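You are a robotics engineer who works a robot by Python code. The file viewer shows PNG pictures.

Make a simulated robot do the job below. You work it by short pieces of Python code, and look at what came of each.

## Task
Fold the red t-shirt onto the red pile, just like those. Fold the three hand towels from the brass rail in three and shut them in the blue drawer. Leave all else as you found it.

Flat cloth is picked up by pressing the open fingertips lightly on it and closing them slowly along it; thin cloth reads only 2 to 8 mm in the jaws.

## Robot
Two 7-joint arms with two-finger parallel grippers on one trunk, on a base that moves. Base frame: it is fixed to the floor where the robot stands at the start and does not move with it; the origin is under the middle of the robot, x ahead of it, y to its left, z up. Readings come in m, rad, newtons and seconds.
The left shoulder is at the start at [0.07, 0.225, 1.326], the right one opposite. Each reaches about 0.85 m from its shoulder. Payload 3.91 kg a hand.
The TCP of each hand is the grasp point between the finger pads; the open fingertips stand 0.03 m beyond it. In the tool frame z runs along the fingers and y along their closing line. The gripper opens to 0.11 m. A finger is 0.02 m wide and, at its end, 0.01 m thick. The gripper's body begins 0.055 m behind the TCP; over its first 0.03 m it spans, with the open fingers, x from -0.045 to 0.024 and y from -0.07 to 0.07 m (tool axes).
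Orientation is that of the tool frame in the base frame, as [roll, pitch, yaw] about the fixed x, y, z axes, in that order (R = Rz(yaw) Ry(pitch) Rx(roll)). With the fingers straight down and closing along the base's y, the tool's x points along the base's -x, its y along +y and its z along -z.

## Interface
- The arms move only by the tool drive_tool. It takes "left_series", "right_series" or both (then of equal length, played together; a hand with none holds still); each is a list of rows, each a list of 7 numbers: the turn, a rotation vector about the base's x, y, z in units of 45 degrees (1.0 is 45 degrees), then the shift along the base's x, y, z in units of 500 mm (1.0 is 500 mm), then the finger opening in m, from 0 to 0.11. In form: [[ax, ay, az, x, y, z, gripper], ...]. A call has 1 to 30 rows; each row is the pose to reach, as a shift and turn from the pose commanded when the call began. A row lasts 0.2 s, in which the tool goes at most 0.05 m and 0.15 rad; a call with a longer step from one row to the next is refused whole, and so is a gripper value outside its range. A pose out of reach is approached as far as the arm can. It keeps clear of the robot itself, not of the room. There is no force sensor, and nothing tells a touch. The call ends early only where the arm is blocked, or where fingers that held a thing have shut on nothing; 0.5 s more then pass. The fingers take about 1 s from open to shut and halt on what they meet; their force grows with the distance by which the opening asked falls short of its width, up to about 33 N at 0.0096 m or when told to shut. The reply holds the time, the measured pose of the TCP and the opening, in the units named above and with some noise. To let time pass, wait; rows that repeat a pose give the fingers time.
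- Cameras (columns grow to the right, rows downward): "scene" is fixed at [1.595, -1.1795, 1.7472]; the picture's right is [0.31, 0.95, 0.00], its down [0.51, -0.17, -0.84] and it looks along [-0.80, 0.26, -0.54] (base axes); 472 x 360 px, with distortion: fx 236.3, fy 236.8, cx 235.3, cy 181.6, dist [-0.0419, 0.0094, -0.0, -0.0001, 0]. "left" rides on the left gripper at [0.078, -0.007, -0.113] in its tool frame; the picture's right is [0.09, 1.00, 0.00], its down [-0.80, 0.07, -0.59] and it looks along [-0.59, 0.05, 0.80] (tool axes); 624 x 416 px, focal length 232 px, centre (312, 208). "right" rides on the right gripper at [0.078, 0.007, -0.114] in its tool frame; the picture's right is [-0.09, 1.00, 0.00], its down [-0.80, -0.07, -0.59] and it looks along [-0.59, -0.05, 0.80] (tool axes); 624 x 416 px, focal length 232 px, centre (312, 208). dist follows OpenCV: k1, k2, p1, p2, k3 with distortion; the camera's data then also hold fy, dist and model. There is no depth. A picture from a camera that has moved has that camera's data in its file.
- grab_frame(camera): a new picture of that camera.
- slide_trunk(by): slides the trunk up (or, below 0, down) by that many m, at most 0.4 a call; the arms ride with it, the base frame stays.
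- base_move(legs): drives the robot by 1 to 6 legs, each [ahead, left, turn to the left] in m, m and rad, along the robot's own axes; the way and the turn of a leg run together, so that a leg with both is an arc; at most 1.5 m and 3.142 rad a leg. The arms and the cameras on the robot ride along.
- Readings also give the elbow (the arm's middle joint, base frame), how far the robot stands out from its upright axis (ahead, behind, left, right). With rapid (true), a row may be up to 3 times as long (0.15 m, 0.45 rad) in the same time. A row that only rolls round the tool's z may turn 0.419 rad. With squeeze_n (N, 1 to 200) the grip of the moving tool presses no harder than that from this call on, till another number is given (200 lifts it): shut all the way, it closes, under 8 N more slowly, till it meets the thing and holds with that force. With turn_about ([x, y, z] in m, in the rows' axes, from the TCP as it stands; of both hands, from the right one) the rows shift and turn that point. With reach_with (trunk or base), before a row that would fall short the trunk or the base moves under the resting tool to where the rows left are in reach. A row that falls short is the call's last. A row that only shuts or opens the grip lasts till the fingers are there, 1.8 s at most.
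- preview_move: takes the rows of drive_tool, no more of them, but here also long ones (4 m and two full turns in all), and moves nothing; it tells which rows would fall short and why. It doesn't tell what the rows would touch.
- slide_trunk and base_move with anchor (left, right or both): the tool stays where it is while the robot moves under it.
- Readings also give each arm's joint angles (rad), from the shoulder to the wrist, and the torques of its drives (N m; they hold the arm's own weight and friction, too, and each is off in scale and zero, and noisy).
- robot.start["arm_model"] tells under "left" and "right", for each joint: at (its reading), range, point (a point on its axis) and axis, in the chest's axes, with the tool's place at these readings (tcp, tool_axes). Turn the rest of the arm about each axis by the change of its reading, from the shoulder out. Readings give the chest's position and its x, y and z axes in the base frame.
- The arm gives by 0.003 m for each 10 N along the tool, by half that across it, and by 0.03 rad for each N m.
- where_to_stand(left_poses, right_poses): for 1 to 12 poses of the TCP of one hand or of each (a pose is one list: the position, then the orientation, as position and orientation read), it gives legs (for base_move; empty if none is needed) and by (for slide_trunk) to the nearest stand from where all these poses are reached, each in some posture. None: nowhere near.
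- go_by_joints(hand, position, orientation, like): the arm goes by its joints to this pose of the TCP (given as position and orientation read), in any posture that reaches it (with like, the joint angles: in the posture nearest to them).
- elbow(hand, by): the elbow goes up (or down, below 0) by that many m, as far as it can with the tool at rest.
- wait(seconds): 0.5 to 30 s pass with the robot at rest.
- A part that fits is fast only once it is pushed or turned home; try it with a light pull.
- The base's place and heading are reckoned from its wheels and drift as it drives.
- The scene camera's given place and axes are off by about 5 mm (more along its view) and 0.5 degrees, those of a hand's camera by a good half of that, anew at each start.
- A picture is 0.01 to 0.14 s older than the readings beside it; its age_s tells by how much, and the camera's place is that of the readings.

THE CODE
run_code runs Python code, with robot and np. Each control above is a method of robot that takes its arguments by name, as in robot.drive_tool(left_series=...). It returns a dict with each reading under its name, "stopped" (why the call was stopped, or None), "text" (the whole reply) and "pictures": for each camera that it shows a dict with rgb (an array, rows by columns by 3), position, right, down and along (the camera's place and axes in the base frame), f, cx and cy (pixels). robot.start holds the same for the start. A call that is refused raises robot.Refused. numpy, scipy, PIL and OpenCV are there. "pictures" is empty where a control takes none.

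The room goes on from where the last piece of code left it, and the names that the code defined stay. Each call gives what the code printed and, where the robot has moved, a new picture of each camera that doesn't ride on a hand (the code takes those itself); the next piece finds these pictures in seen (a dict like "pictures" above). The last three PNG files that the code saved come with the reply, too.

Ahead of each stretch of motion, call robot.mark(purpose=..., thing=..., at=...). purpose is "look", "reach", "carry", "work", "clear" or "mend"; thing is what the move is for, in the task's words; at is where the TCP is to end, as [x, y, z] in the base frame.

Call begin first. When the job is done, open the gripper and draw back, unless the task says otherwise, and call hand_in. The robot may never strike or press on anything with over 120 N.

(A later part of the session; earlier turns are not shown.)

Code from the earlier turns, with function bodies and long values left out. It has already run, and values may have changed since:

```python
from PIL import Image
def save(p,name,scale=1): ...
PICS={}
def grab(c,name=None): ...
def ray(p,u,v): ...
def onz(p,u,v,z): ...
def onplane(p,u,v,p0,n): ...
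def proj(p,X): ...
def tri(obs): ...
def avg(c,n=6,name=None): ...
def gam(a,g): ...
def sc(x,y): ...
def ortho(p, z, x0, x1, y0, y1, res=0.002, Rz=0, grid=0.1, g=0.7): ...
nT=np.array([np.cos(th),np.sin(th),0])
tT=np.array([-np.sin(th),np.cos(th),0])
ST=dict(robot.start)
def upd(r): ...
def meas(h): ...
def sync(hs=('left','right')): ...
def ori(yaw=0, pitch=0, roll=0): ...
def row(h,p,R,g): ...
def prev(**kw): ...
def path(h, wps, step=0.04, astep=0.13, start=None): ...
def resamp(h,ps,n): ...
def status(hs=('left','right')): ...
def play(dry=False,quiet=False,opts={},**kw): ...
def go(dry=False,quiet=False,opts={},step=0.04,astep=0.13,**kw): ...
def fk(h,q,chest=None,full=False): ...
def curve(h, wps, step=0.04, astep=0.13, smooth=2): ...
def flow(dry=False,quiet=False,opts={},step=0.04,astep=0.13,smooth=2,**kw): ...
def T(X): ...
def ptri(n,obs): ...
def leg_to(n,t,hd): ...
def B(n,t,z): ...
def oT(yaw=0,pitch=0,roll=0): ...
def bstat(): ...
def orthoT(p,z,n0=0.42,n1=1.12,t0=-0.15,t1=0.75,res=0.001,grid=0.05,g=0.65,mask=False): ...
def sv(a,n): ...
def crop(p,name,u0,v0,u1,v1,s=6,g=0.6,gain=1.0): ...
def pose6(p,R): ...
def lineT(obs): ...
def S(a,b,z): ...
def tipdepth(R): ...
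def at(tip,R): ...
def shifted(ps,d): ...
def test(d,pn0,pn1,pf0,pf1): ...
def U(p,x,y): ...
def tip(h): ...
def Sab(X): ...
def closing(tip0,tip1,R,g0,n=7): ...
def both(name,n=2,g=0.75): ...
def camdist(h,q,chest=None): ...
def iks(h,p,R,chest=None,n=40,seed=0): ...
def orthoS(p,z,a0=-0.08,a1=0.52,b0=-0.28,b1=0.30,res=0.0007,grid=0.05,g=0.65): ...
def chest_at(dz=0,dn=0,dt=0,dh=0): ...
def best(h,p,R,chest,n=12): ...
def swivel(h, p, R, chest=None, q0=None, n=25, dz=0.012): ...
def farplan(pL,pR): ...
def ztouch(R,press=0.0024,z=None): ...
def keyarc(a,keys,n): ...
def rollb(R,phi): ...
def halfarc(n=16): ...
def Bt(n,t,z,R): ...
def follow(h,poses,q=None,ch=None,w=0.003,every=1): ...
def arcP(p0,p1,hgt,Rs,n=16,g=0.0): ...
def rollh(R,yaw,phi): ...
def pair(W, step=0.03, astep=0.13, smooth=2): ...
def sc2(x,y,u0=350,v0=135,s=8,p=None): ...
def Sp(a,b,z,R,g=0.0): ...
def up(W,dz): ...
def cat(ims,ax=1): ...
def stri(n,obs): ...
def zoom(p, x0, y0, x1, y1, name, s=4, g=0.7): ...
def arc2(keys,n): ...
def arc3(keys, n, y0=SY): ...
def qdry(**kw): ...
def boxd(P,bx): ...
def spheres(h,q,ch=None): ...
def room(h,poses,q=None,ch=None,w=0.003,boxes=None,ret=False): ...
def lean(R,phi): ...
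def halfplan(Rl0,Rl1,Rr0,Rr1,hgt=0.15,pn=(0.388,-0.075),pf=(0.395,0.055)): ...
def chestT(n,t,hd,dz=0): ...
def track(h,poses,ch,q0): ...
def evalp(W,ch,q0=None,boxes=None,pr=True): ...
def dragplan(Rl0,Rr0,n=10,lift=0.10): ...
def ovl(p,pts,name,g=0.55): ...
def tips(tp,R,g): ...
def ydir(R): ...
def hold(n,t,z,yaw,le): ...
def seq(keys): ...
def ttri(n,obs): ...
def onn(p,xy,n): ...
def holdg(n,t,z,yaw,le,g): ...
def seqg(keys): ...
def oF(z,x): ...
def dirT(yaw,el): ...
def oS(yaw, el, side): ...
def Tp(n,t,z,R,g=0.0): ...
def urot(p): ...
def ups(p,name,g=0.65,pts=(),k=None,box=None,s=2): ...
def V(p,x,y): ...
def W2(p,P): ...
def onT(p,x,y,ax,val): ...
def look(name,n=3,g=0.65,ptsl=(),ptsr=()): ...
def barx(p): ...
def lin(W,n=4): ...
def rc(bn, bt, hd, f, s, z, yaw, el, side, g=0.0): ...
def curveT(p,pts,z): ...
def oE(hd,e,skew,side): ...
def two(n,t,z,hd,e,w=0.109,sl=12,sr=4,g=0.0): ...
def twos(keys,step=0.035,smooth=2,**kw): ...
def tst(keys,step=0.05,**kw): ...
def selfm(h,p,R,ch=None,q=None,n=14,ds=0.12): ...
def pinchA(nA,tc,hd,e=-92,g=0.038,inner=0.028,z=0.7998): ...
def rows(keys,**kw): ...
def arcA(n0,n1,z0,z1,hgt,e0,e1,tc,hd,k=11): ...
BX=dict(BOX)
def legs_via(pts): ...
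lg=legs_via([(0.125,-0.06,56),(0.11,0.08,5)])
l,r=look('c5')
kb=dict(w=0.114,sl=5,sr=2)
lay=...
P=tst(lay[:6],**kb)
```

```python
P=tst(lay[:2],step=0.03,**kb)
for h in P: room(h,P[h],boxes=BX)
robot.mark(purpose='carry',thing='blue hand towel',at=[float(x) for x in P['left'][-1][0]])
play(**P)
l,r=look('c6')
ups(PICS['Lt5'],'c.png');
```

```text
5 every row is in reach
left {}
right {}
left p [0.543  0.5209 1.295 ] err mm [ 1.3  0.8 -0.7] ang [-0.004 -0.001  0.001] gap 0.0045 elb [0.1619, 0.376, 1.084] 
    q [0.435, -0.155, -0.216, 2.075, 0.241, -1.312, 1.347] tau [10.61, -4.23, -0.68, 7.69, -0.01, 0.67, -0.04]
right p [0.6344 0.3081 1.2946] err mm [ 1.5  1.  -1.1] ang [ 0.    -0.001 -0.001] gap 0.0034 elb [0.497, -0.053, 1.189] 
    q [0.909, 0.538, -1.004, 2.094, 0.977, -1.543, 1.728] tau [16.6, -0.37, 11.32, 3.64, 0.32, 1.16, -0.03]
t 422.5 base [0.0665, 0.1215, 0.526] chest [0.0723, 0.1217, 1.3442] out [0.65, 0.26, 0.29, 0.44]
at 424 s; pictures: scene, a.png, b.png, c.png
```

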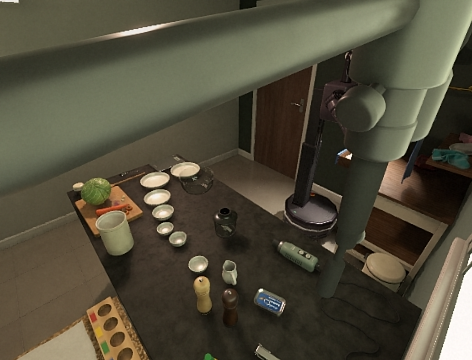

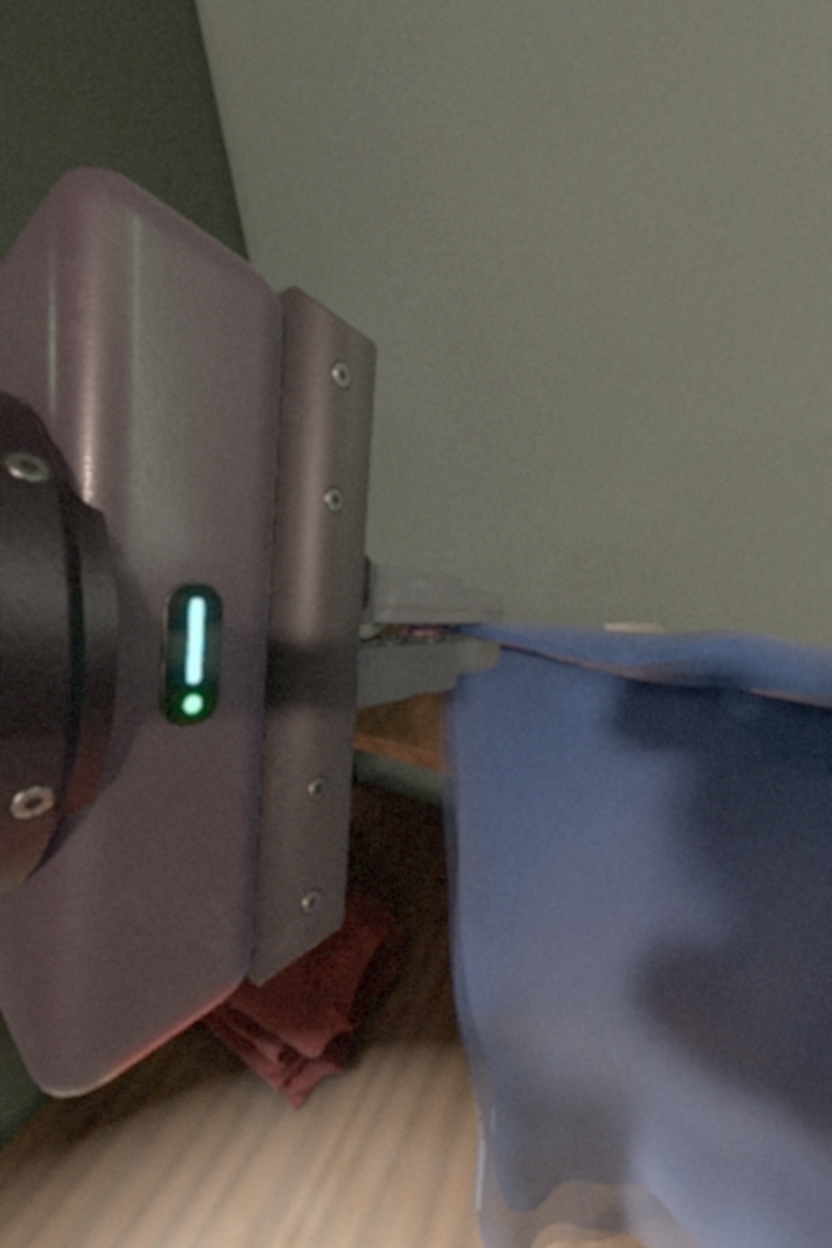

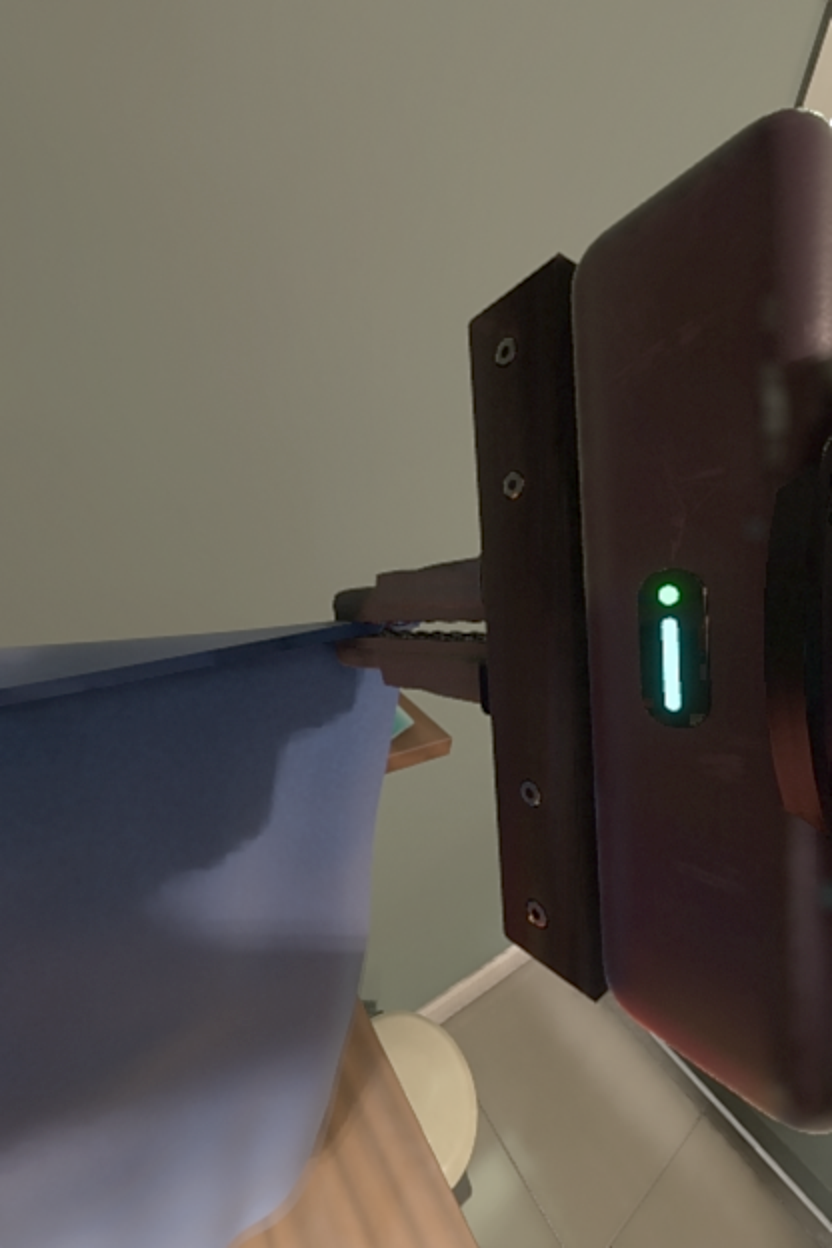

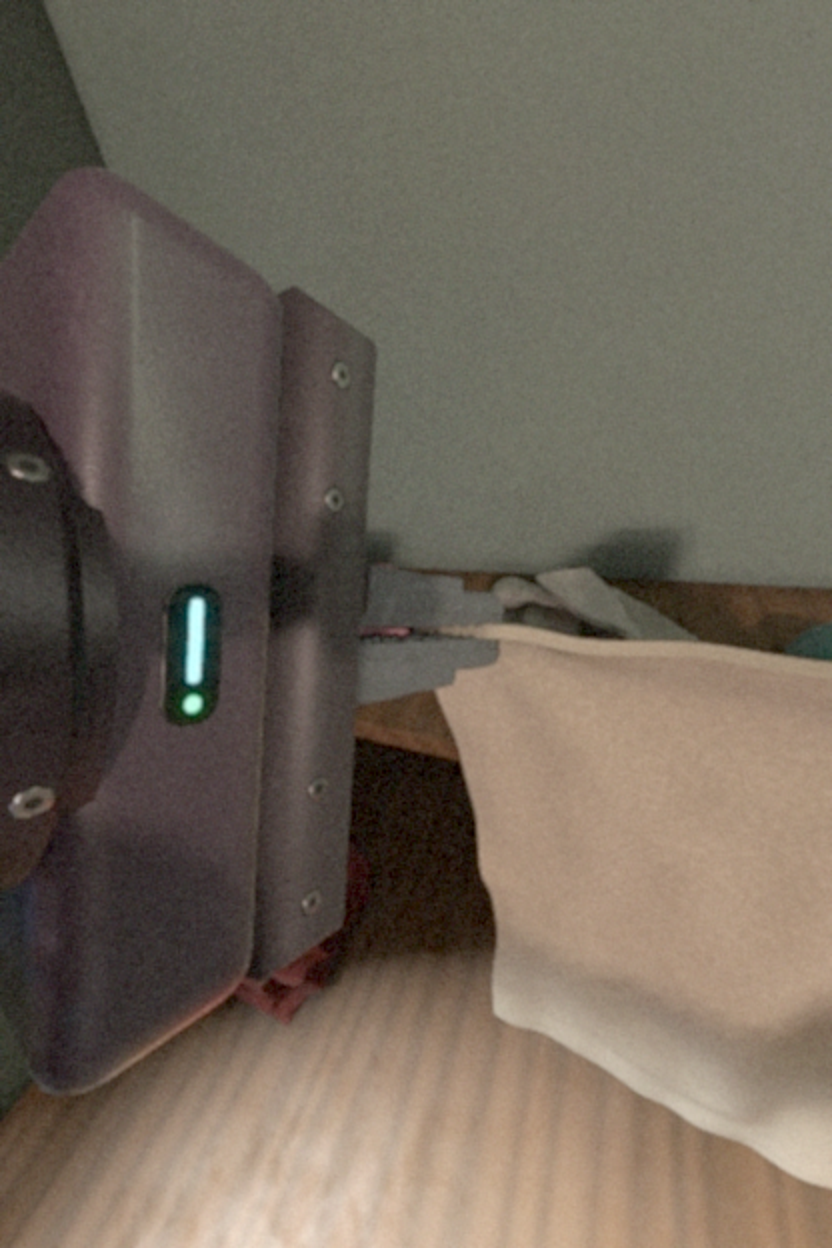

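```python
r=robot.wait(seconds=1.5); upd(r)
l,r=look('c7',n=2)
s=robot.grab_frame(camera='scene')['pictures']['scene']
Image.fromarray(gam(s['rgb'],0.6)).crop((350,90,472,230)).resize((976,1120),Image.BICUBIC).save('c.png')
```

```text
at 427 s; pictures: scene, a.png, b.png, c.png
```

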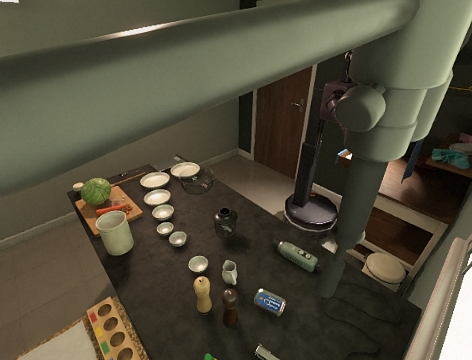

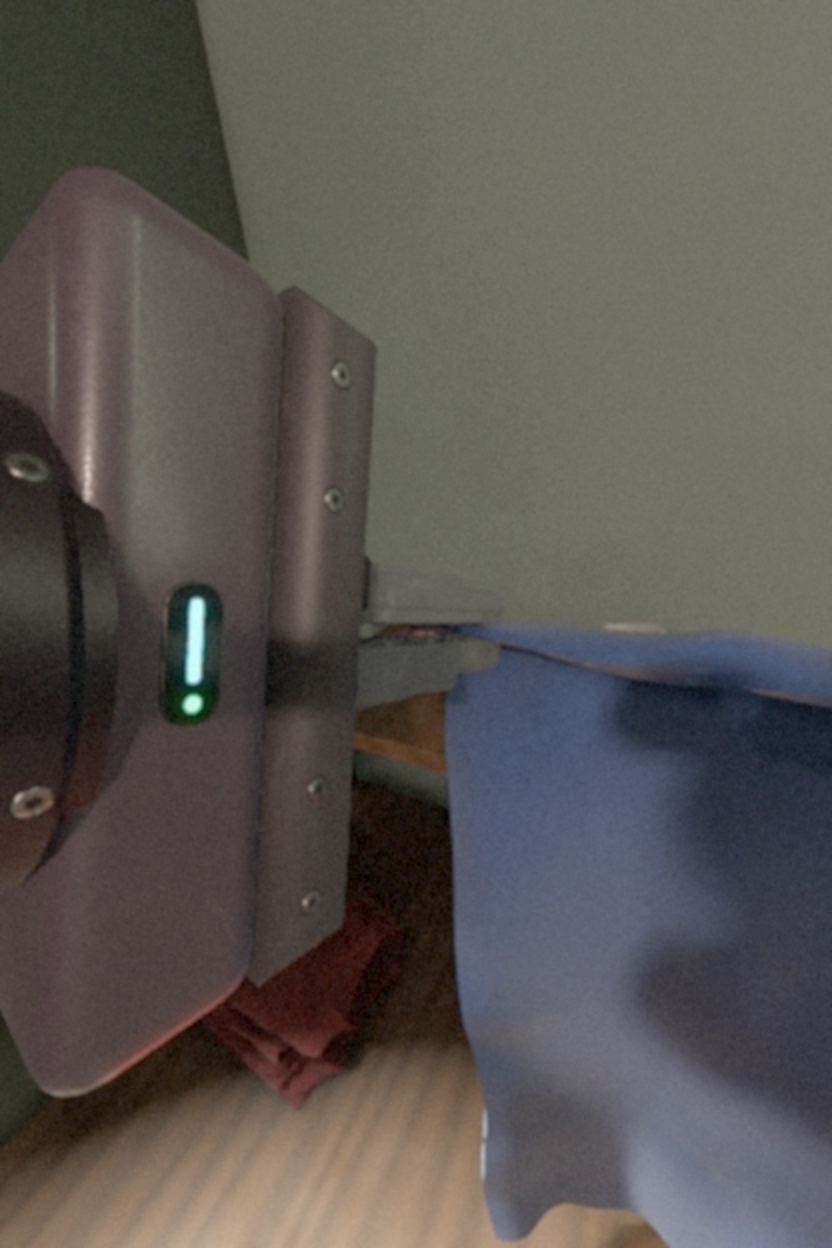

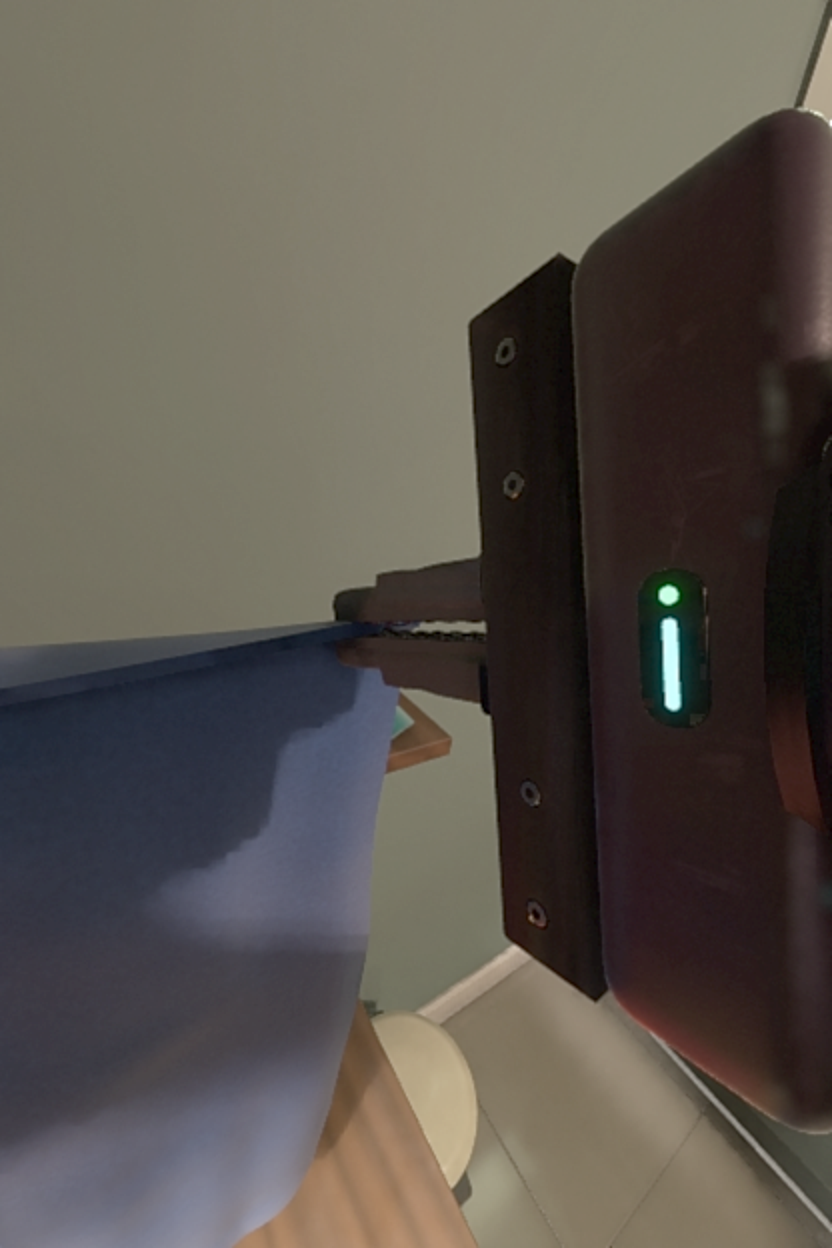

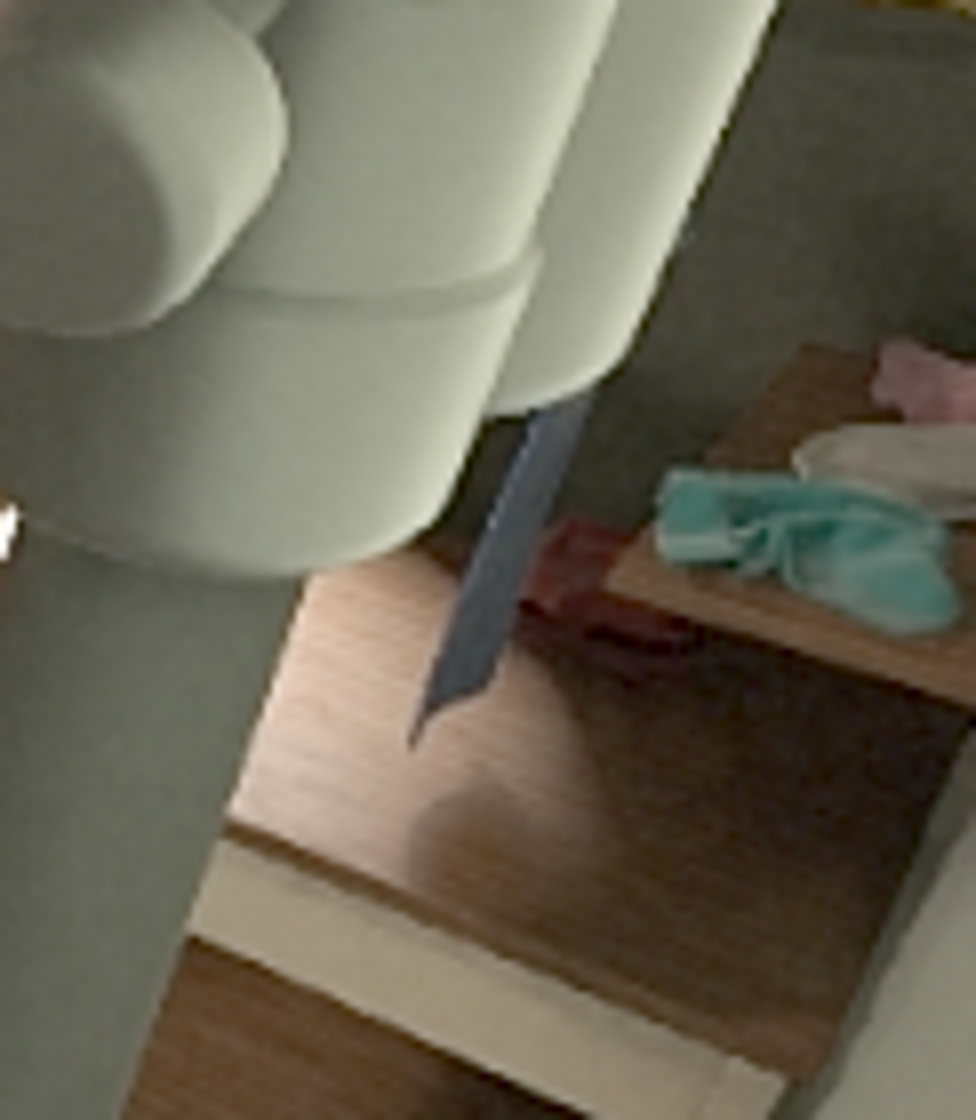

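```python
print('table right edge',onT(r,358,1000,'z',0.8),onT(r,479,1246,'z',0.8),'shelf corner',onT(r,451,740,'z',1.17))
print('bottom',onT(l,497,1238,'n',0.73),onT(r,292,1205,'n',0.73))
P=tst(lay[2:6],step=0.03,**kb)
for h in P: room(h,P[h],boxes=BX)
robot.mark(purpose='work',thing='blue hand towel',at=[float(x) for x in P['left'][-1][0]])
play(**P)
l,r=look('c8')
ups(PICS['Lt6'],'c.png');
```

```text
table right edge [ 0.8519 -0.1072  0.8   ] [ 0.6618 -0.1044  0.8   ] shelf corner [ 0.7829 -0.0998  1.17  ]
bottom [0.73   0.2555 0.8185] [0.73   0.017  0.8903]
15 every row is in reach
left {}
right {}
left p [0.2895 0.4022 0.9797] err mm [ 0.3  0.2 -0.1] ang [ 0. -0. -0.] gap 0.0045 elb [-0.173, 0.348, 1.109] 
    q [-0.668, 0.34, -0.372, 2.443, 0.248, -1.105, 1.674] tau [0.06, 0.86, 0.02, 10.18, 0.22, 0.26, -0.14]
right p [0.3809 0.1896 0.9794] err mm [ 0.5  0.6 -0.5] ang [ 0.001  0.001 -0.002] gap 0.0032 elb [0.499, -0.118, 1.214] 
    q [1.009, 0.77, -2.152, 2.391, 0.717, -1.569, 2.93] tau [9.33, 1.0, 6.22, 6.63, 0.65, 0.1, 0.0]
t 431.0 base [0.0664, 0.1215, 0.526] chest [0.0687, 0.1192, 1.344] out [0.36, 0.26, 0.39, 0.5]
at 431 s; pictures: scene, a.png, b.png, c.png
```

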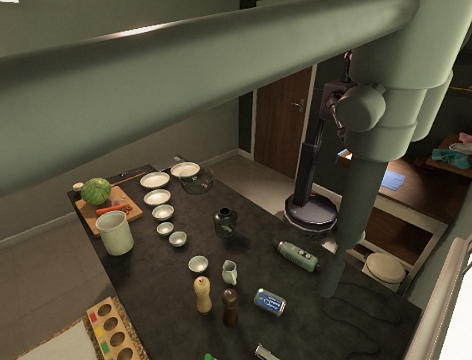

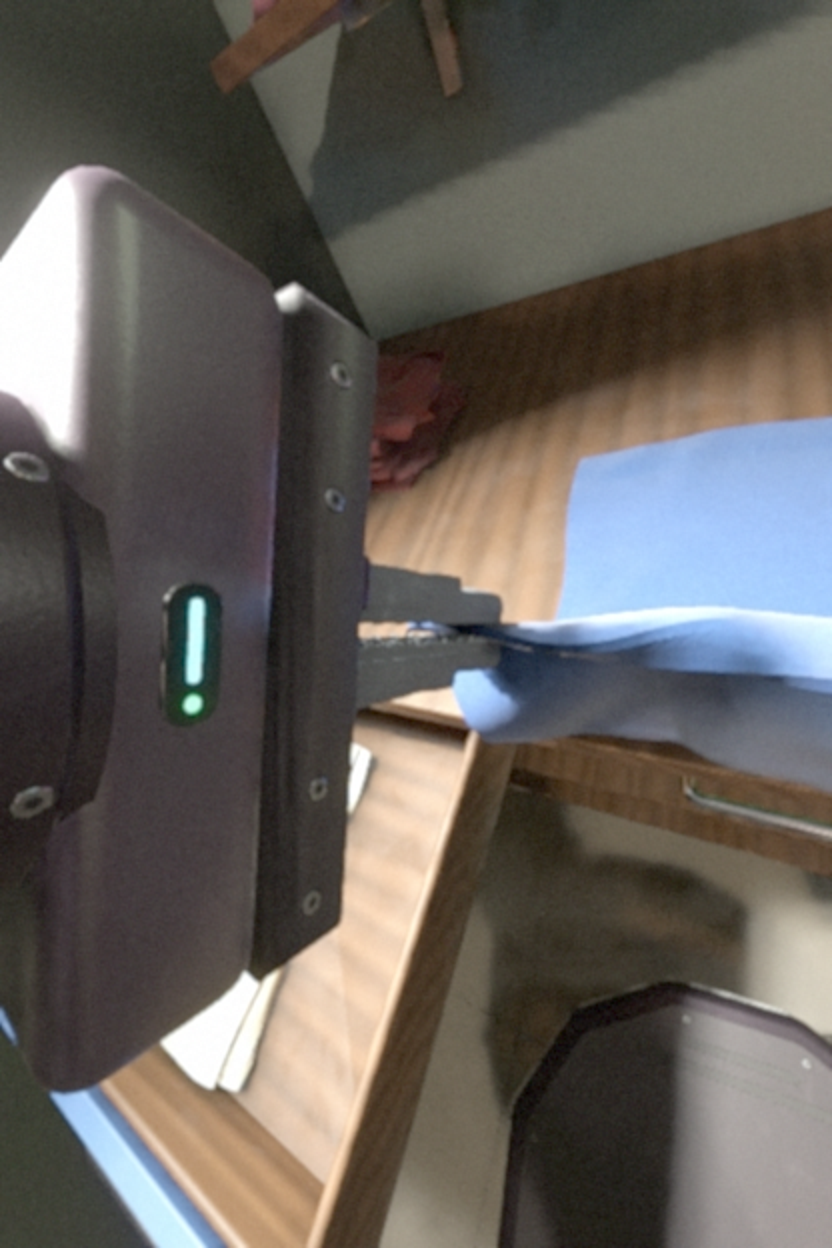

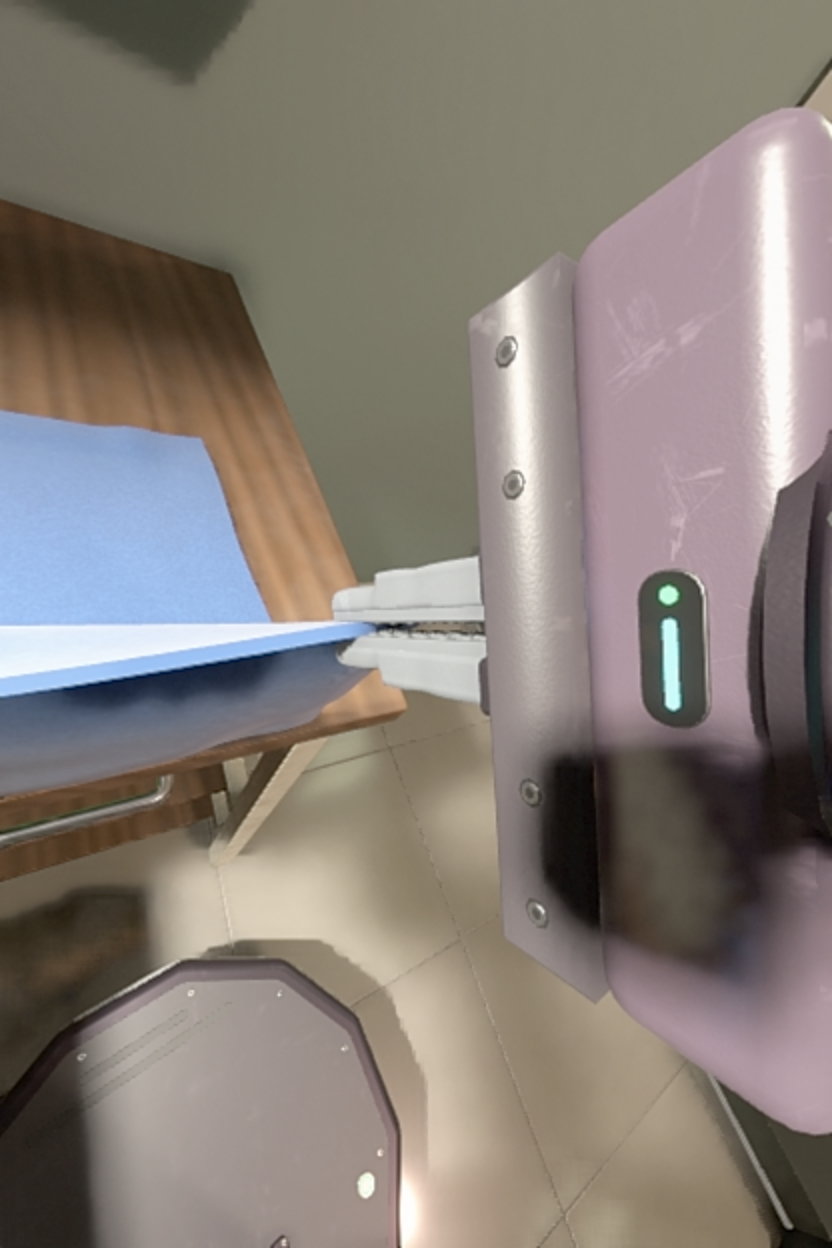

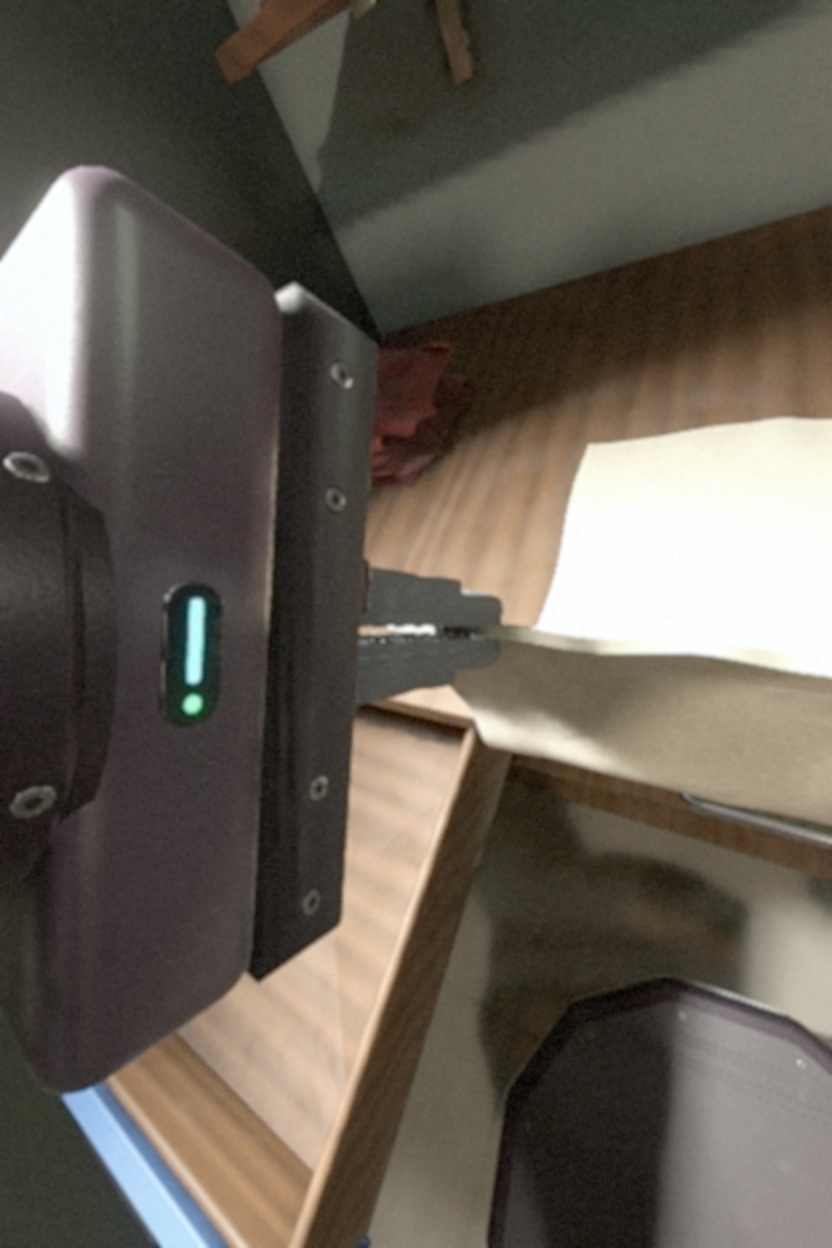

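```python
print('far corners',onT(l,580,460,'z',0.804),onT(l,720,429,'z',0.804),onT(l,830,419,'z',0.804),onT(r,0,411,'z',0.804),onT(r,202,438,'z',0.804))
print('sides',onT(l,558,615,'z',0.804),onT(r,270,620,'z',0.804))
print('table edge',onT(l,370,705,'z',0.8),onT(l,465,728,'z',0.8),onT(r,407,709,'z',0.8),onT(r,232,274,'z',0.8))
l6,r6=PICS['Lt6'],PICS['Rt6']; print('beige',onT(l6,588,445,'z',0.804),onT(l6,370,701,'z',0.8),onT(l6,475,722,'z',0.8))
ups(r6,'a.png')
P=tst(lay[6:],step=0.025,**kb)
for q in selfm('right',*meas('right')): print(q.round(2),T(fk('right',q,None,True)[2][3]).round(2))
```

```text
far corners [0.7205 0.2674 0.804 ] [0.7389 0.1644 0.804 ] [0.7345 0.0988 0.804 ] [0.7385 0.1186 0.804 ] [ 0.7325 -0.0121  0.804 ]
sides [0.5553 0.2563 0.804 ] [ 0.5414 -0.0179  0.804 ]
table edge [0.4662 0.3826 0.8   ] [0.4625 0.3019 0.8   ] [ 0.4543 -0.0956  0.8   ] [ 1.0735 -0.1175  0.8   ]
beige [0.7339 0.2721 0.804 ] [0.463  0.3835 0.8   ] [0.4643 0.2962 0.8   ]
8 every row is in reach
[ 1.24  0.46 -2.5   2.33  1.44 -1.67  2.6 ] [ 0.46 -0.24  1.24]
[ 1.18  0.56 -2.41  2.35  1.26 -1.63  2.66] [ 0.45 -0.27  1.23]
[ 1.12  0.64 -2.32  2.36  1.08 -1.61  2.74] [ 0.43 -0.29  1.22]
[ 1.05  0.71 -2.23  2.37  0.9  -1.58  2.82] [ 0.42 -0.31  1.22]
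[ 1.01  0.77 -2.15  2.39  0.72 -1.57  2.93] [ 0.4  -0.32  1.21]
[ 0.92  0.82 -2.03  2.39  0.55 -1.56  3.  ] [ 0.39 -0.33  1.2 ]
at 431 s; pictures: scene, a.png
```

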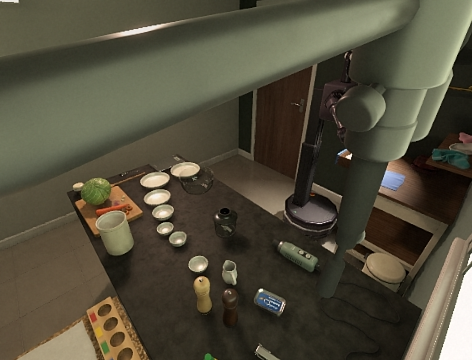

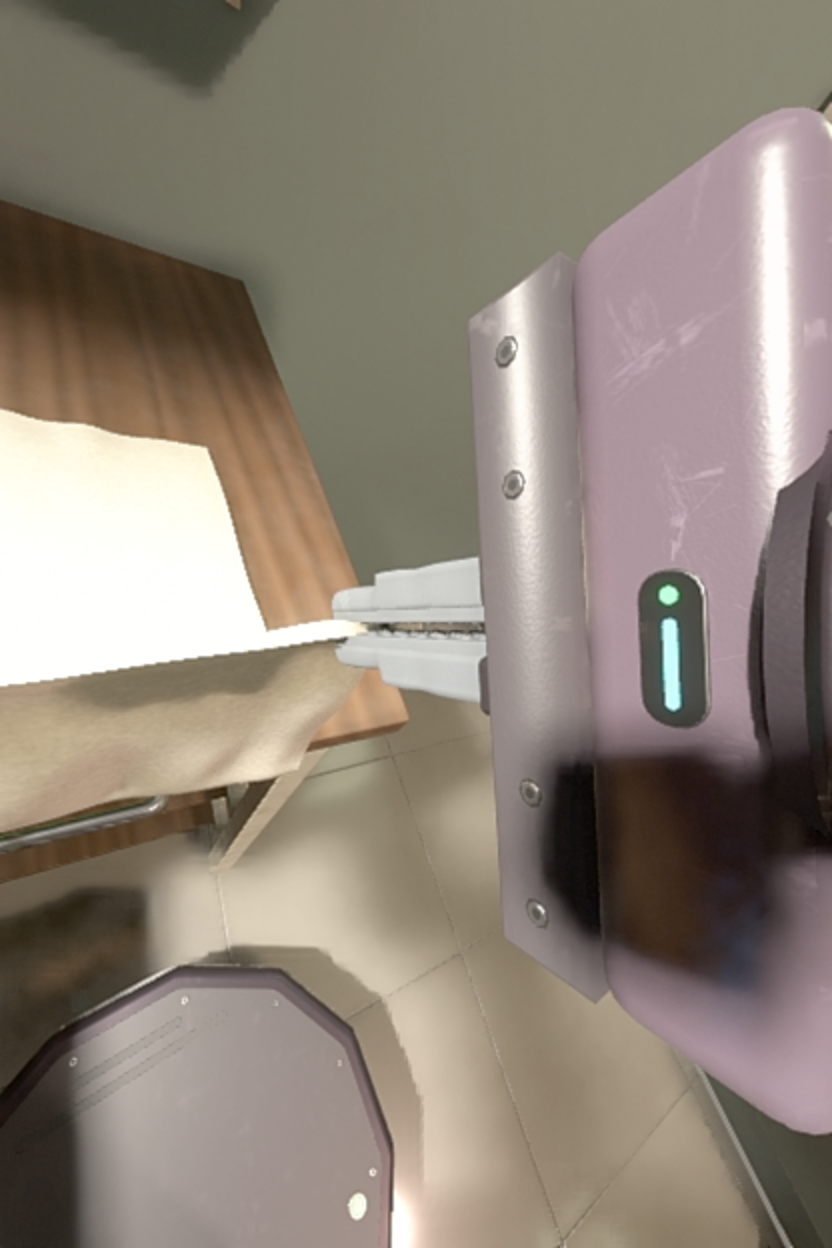

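```python
l7,r7=PICS['Lc7'],PICS['Rc7']
print('hang',onT(l7,497,1238,'t',0.267),onT(r7,292,1205,'t',-0.012))
l5,r5=PICS['Lt5'],PICS['Rt5']; print('beige hang',onT(l5,495,1017,'t',0.27))
print('blue L',[onT(l,x,y,'t',0.259).round(3)[[0,2]].tolist() for x,y in [(454,680),(460,705),(470,728),(487,742)]])
print('blue R',[onT(r,x,y,'t',-0.018).round(3)[[0,2]].tolist() for x,y in [(375,670),(330,705),(290,729)]])
print('beige L',[onT(l6,x,y,'t',0.268).round(3)[[0,2]].tolist() for x,y in [(454,687),(470,715),(485,745)]])
print('beige R',[onT(r6,x,y,'t',-0.012).round(3)[[0,2]].tolist() for x,y in [(362,672),(320,720),(297,775)]])
ups(PICS['Lt7'],'a.png');ups(PICS['Rt7'],'b.png');
```

```text
hang [0.7493 0.267  0.7399] [ 0.7826 -0.012   0.7063]
beige hang [0.8333 0.27   0.6657]
blue L [[0.442, 0.922], [0.436, 0.909], [0.433, 0.892], [0.435, 0.867]]
blue R [[0.443, 0.907], [0.453, 0.849], [0.47, 0.775]]
beige L [[0.445, 0.9], [0.443, 0.874], [0.438, 0.843]]
beige R [[0.451, 0.906], [0.455, 0.843], [0.444, 0.78]]
at 431 s; pictures: a.png, b.png
```

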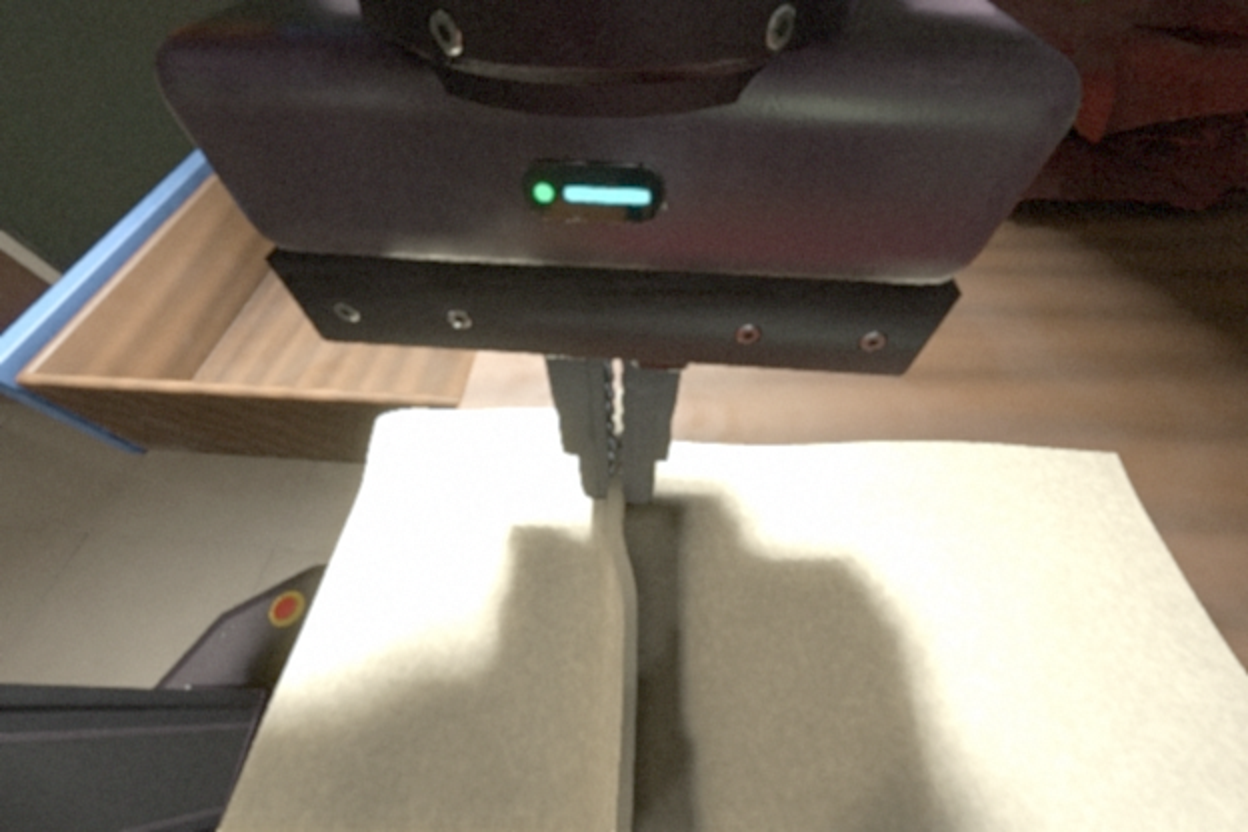

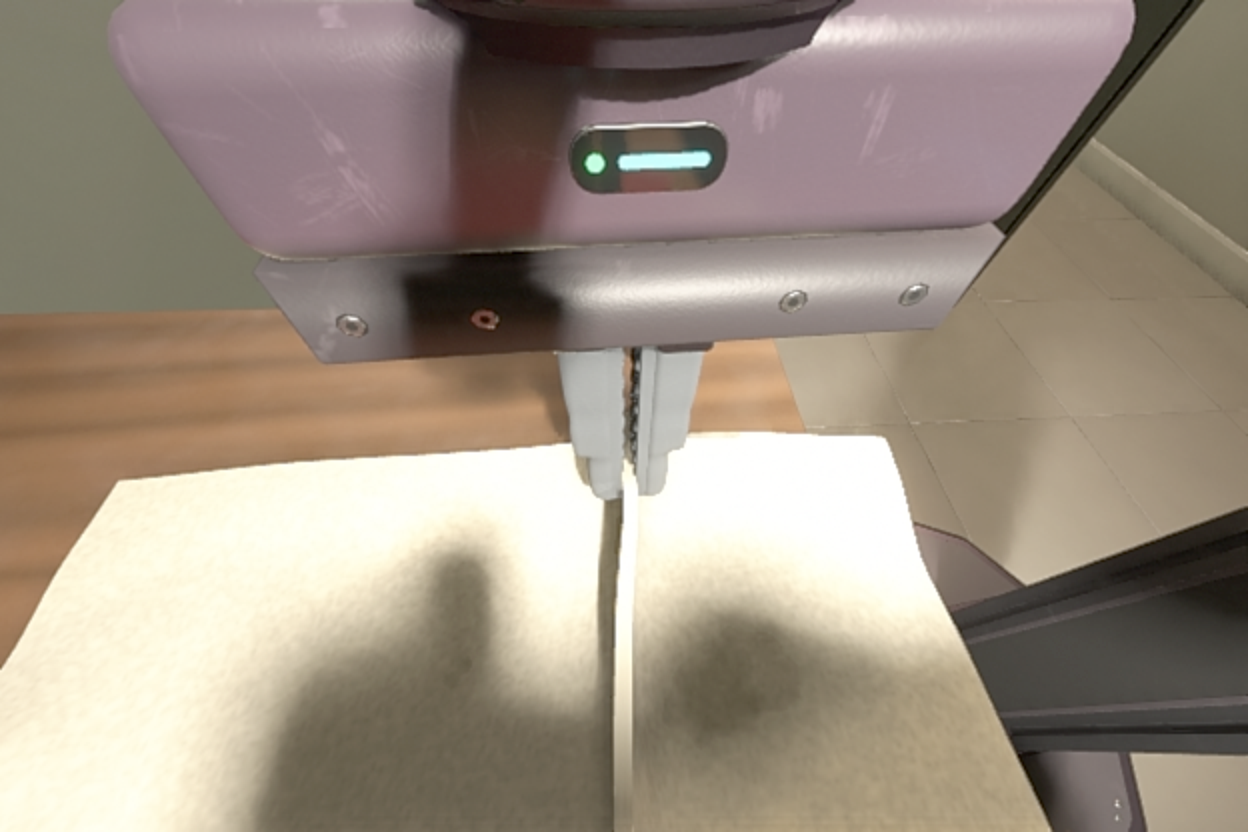

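```python
f1=[(0.45,0.124,0.928,-1.8,-63),(0.483,0.123,0.905,-1.8,-73),(0.514,0.122,0.868,-1.8,-84),(0.536,0.122,0.823,-1.8,-92)]
P=tst(f1,step=0.025,**kb)
for h in P: room(h,P[h],boxes=BX)
robot.mark(purpose='work',thing='blue hand towel',at=[float(x) for x in P['left'][-1][0]])
play(**P)
l,r=look('c9')
```

```text
8 every row is in reach
left {}
right {}
left p [0.3903 0.4447 0.8522] err mm [ 1.1  0.  -0.7] ang [-0.004 -0.     0.002] gap 0.0045 elb [0.05, 0.334, 1.045] 
    q [0.014, -0.089, -0.176, 1.59, 0.075, -1.648, 1.559] tau [6.83, -4.26, -1.89, 9.75, 0.05, -0.26, -0.09]
right p [0.4806 0.2332 0.8529] err mm [ 0.1  1.4 -0.1] ang [-0.002 -0.001  0.001] gap 0.0032 elb [0.261, -0.023, 1.044] 
    q [0.035, 0.016, -0.49, 1.6, 0.895, -1.669, 1.286] tau [9.82, -3.24, 0.24, 8.2, -0.01, -0.13, -0.01]
t 434.2 base [0.0664, 0.1215, 0.528] chest [0.0695, 0.1206, 1.3434] out [0.51, 0.26, 0.28, 0.29]
at 434 s; pictures: scene, a.png, b.png
```

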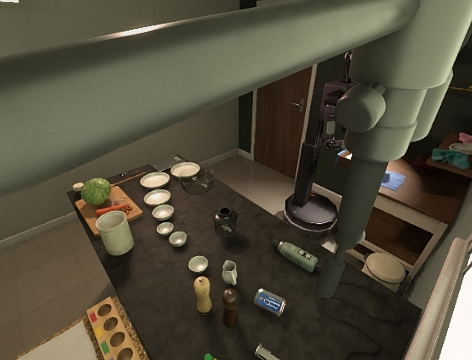

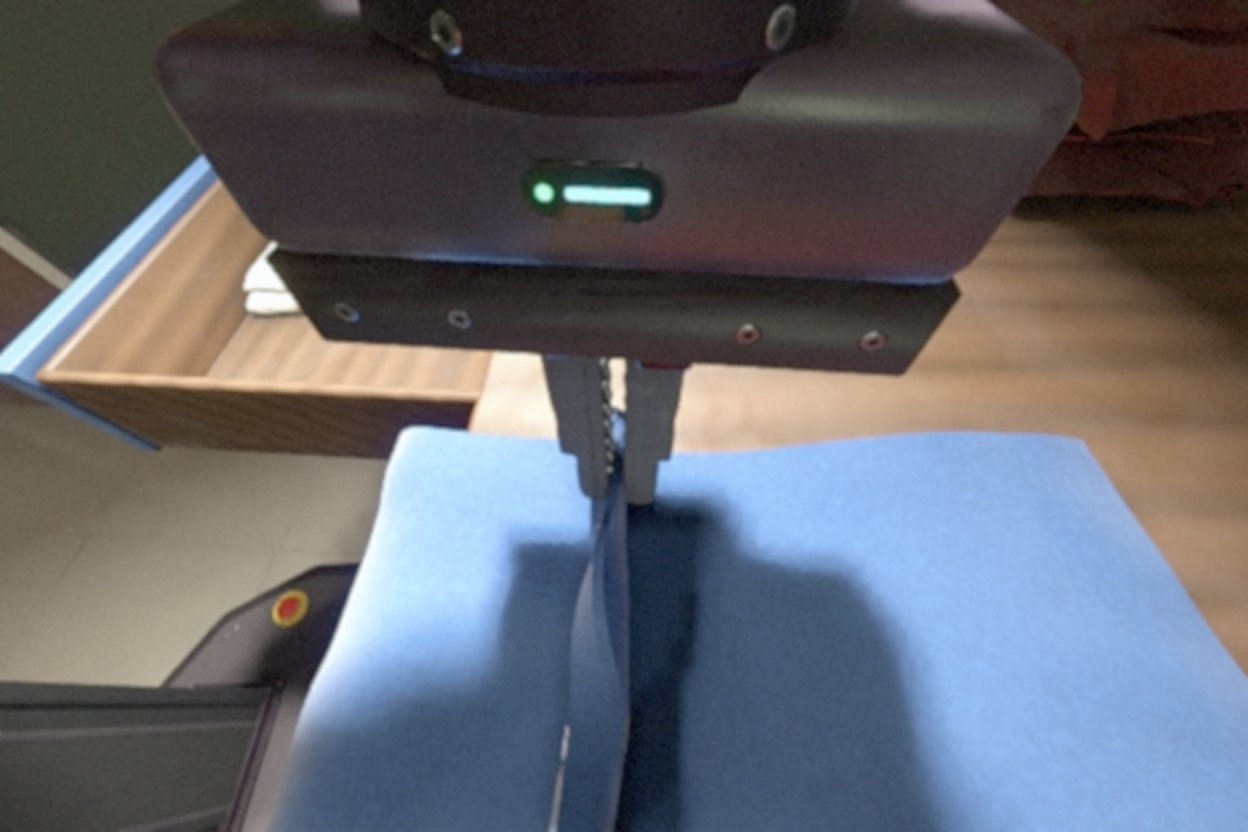

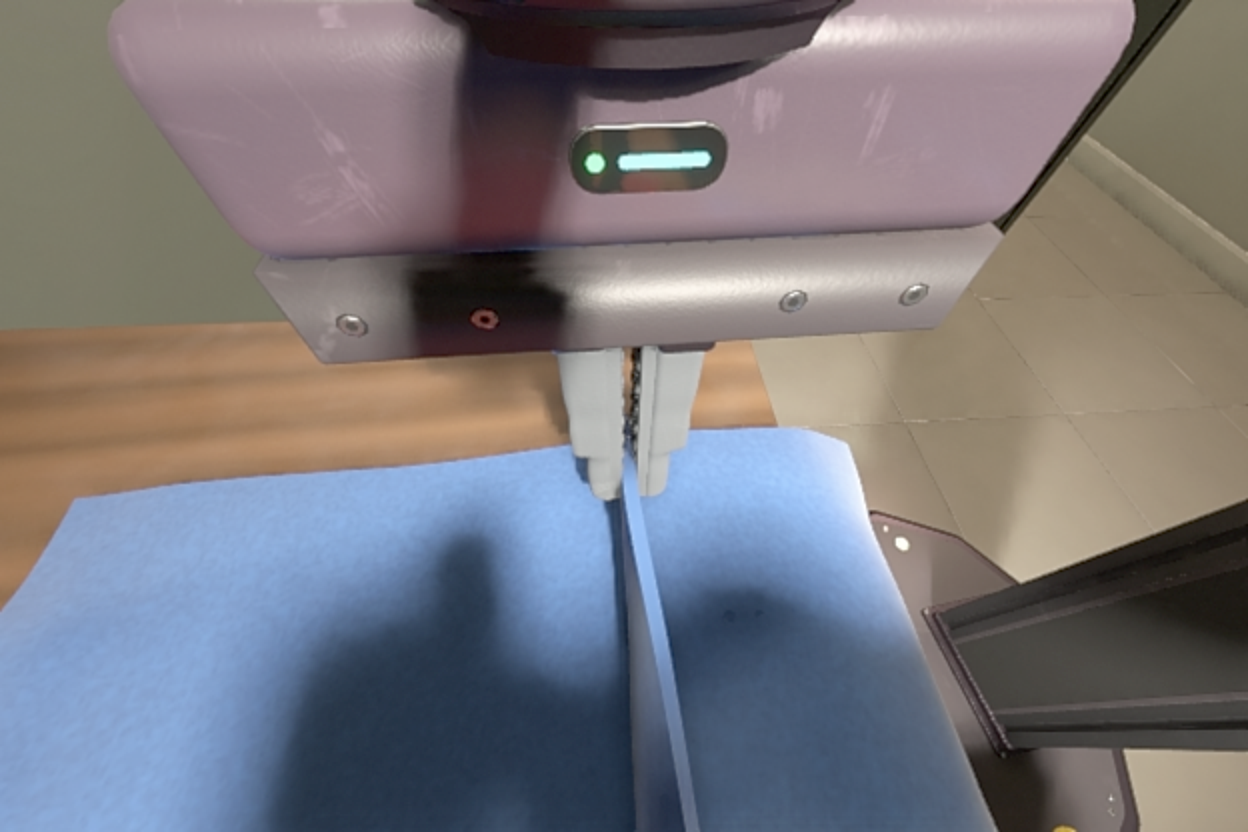

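```python
l7,r7=PICS['Lt7'],PICS['Rt7']
print('beige crease',onT(l7,374,420,'z',0.805),onT(l7,218,830,'z',0.805),onT(r7,886,438,'z',0.805),onT(r7,1050,830,'z',0.805))
print('blue crease',onT(l,399,436,'z',0.807),onT(l,270,830,'z',0.807),onT(r,850,445,'z',0.807),onT(r,995,830,'z',0.807))
print('far',onT(l,1082,440,'z',0.804),onT(l,1246,672,'z',0.804),onT(r,76,499,'z',0.804),onT(r,0,612,'z',0.804))
print('sides',onT(l,950,432,'z',0.804),onT(l,720,453,'z',0.804),onT(l,520,436,'z',0.808),onT(r,300,474,'z',0.804),onT(r,560,447,'z',0.804),onT(r,740,429,'z',0.808))
print('table',onT(l,492,354,'z',0.8),onT(l,468,428,'z',0.8),onT(r,752,342,'z',0.8),onT(r,777,426,'z',0.8))
print(T(tip('left')),T(tip('right')))
ups(PICS['Lt8'],'a.png');ups(PICS['Rt8'],'b.png');
```

```text
beige crease [0.4377 0.2735 0.805 ] [0.441  0.1419 0.805 ] [ 0.4295 -0.0004  0.805 ] [0.4382 0.1223 0.805 ]
blue crease [0.4452 0.2576 0.807 ] [0.448  0.1337 0.807 ] [ 0.4358 -0.0045  0.807 ] [0.4446 0.1152 0.807 ]
far [0.7176 0.2667 0.804 ] [0.7302 0.188  0.804 ] [ 0.7314 -0.0115  0.804 ] [0.7342 0.0272 0.804 ]
sides [0.6688 0.2687 0.804 ] [0.5773 0.256  0.804 ] [0.4964 0.2588 0.808 ] [ 0.6549 -0.0142  0.804 ] [ 0.5552 -0.0168  0.804 ] [ 0.4801 -0.016   0.808 ]
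table [0.4723 0.3072 0.8   ] [0.4702 0.2663 0.8   ] [ 0.4569 -0.0715  0.8   ] [ 0.4599 -0.0209  0.8   ]
[0.5405 0.2354 0.8223] [0.5331 0.0093 0.8229]
at 434 s; pictures: a.png, b.png
```

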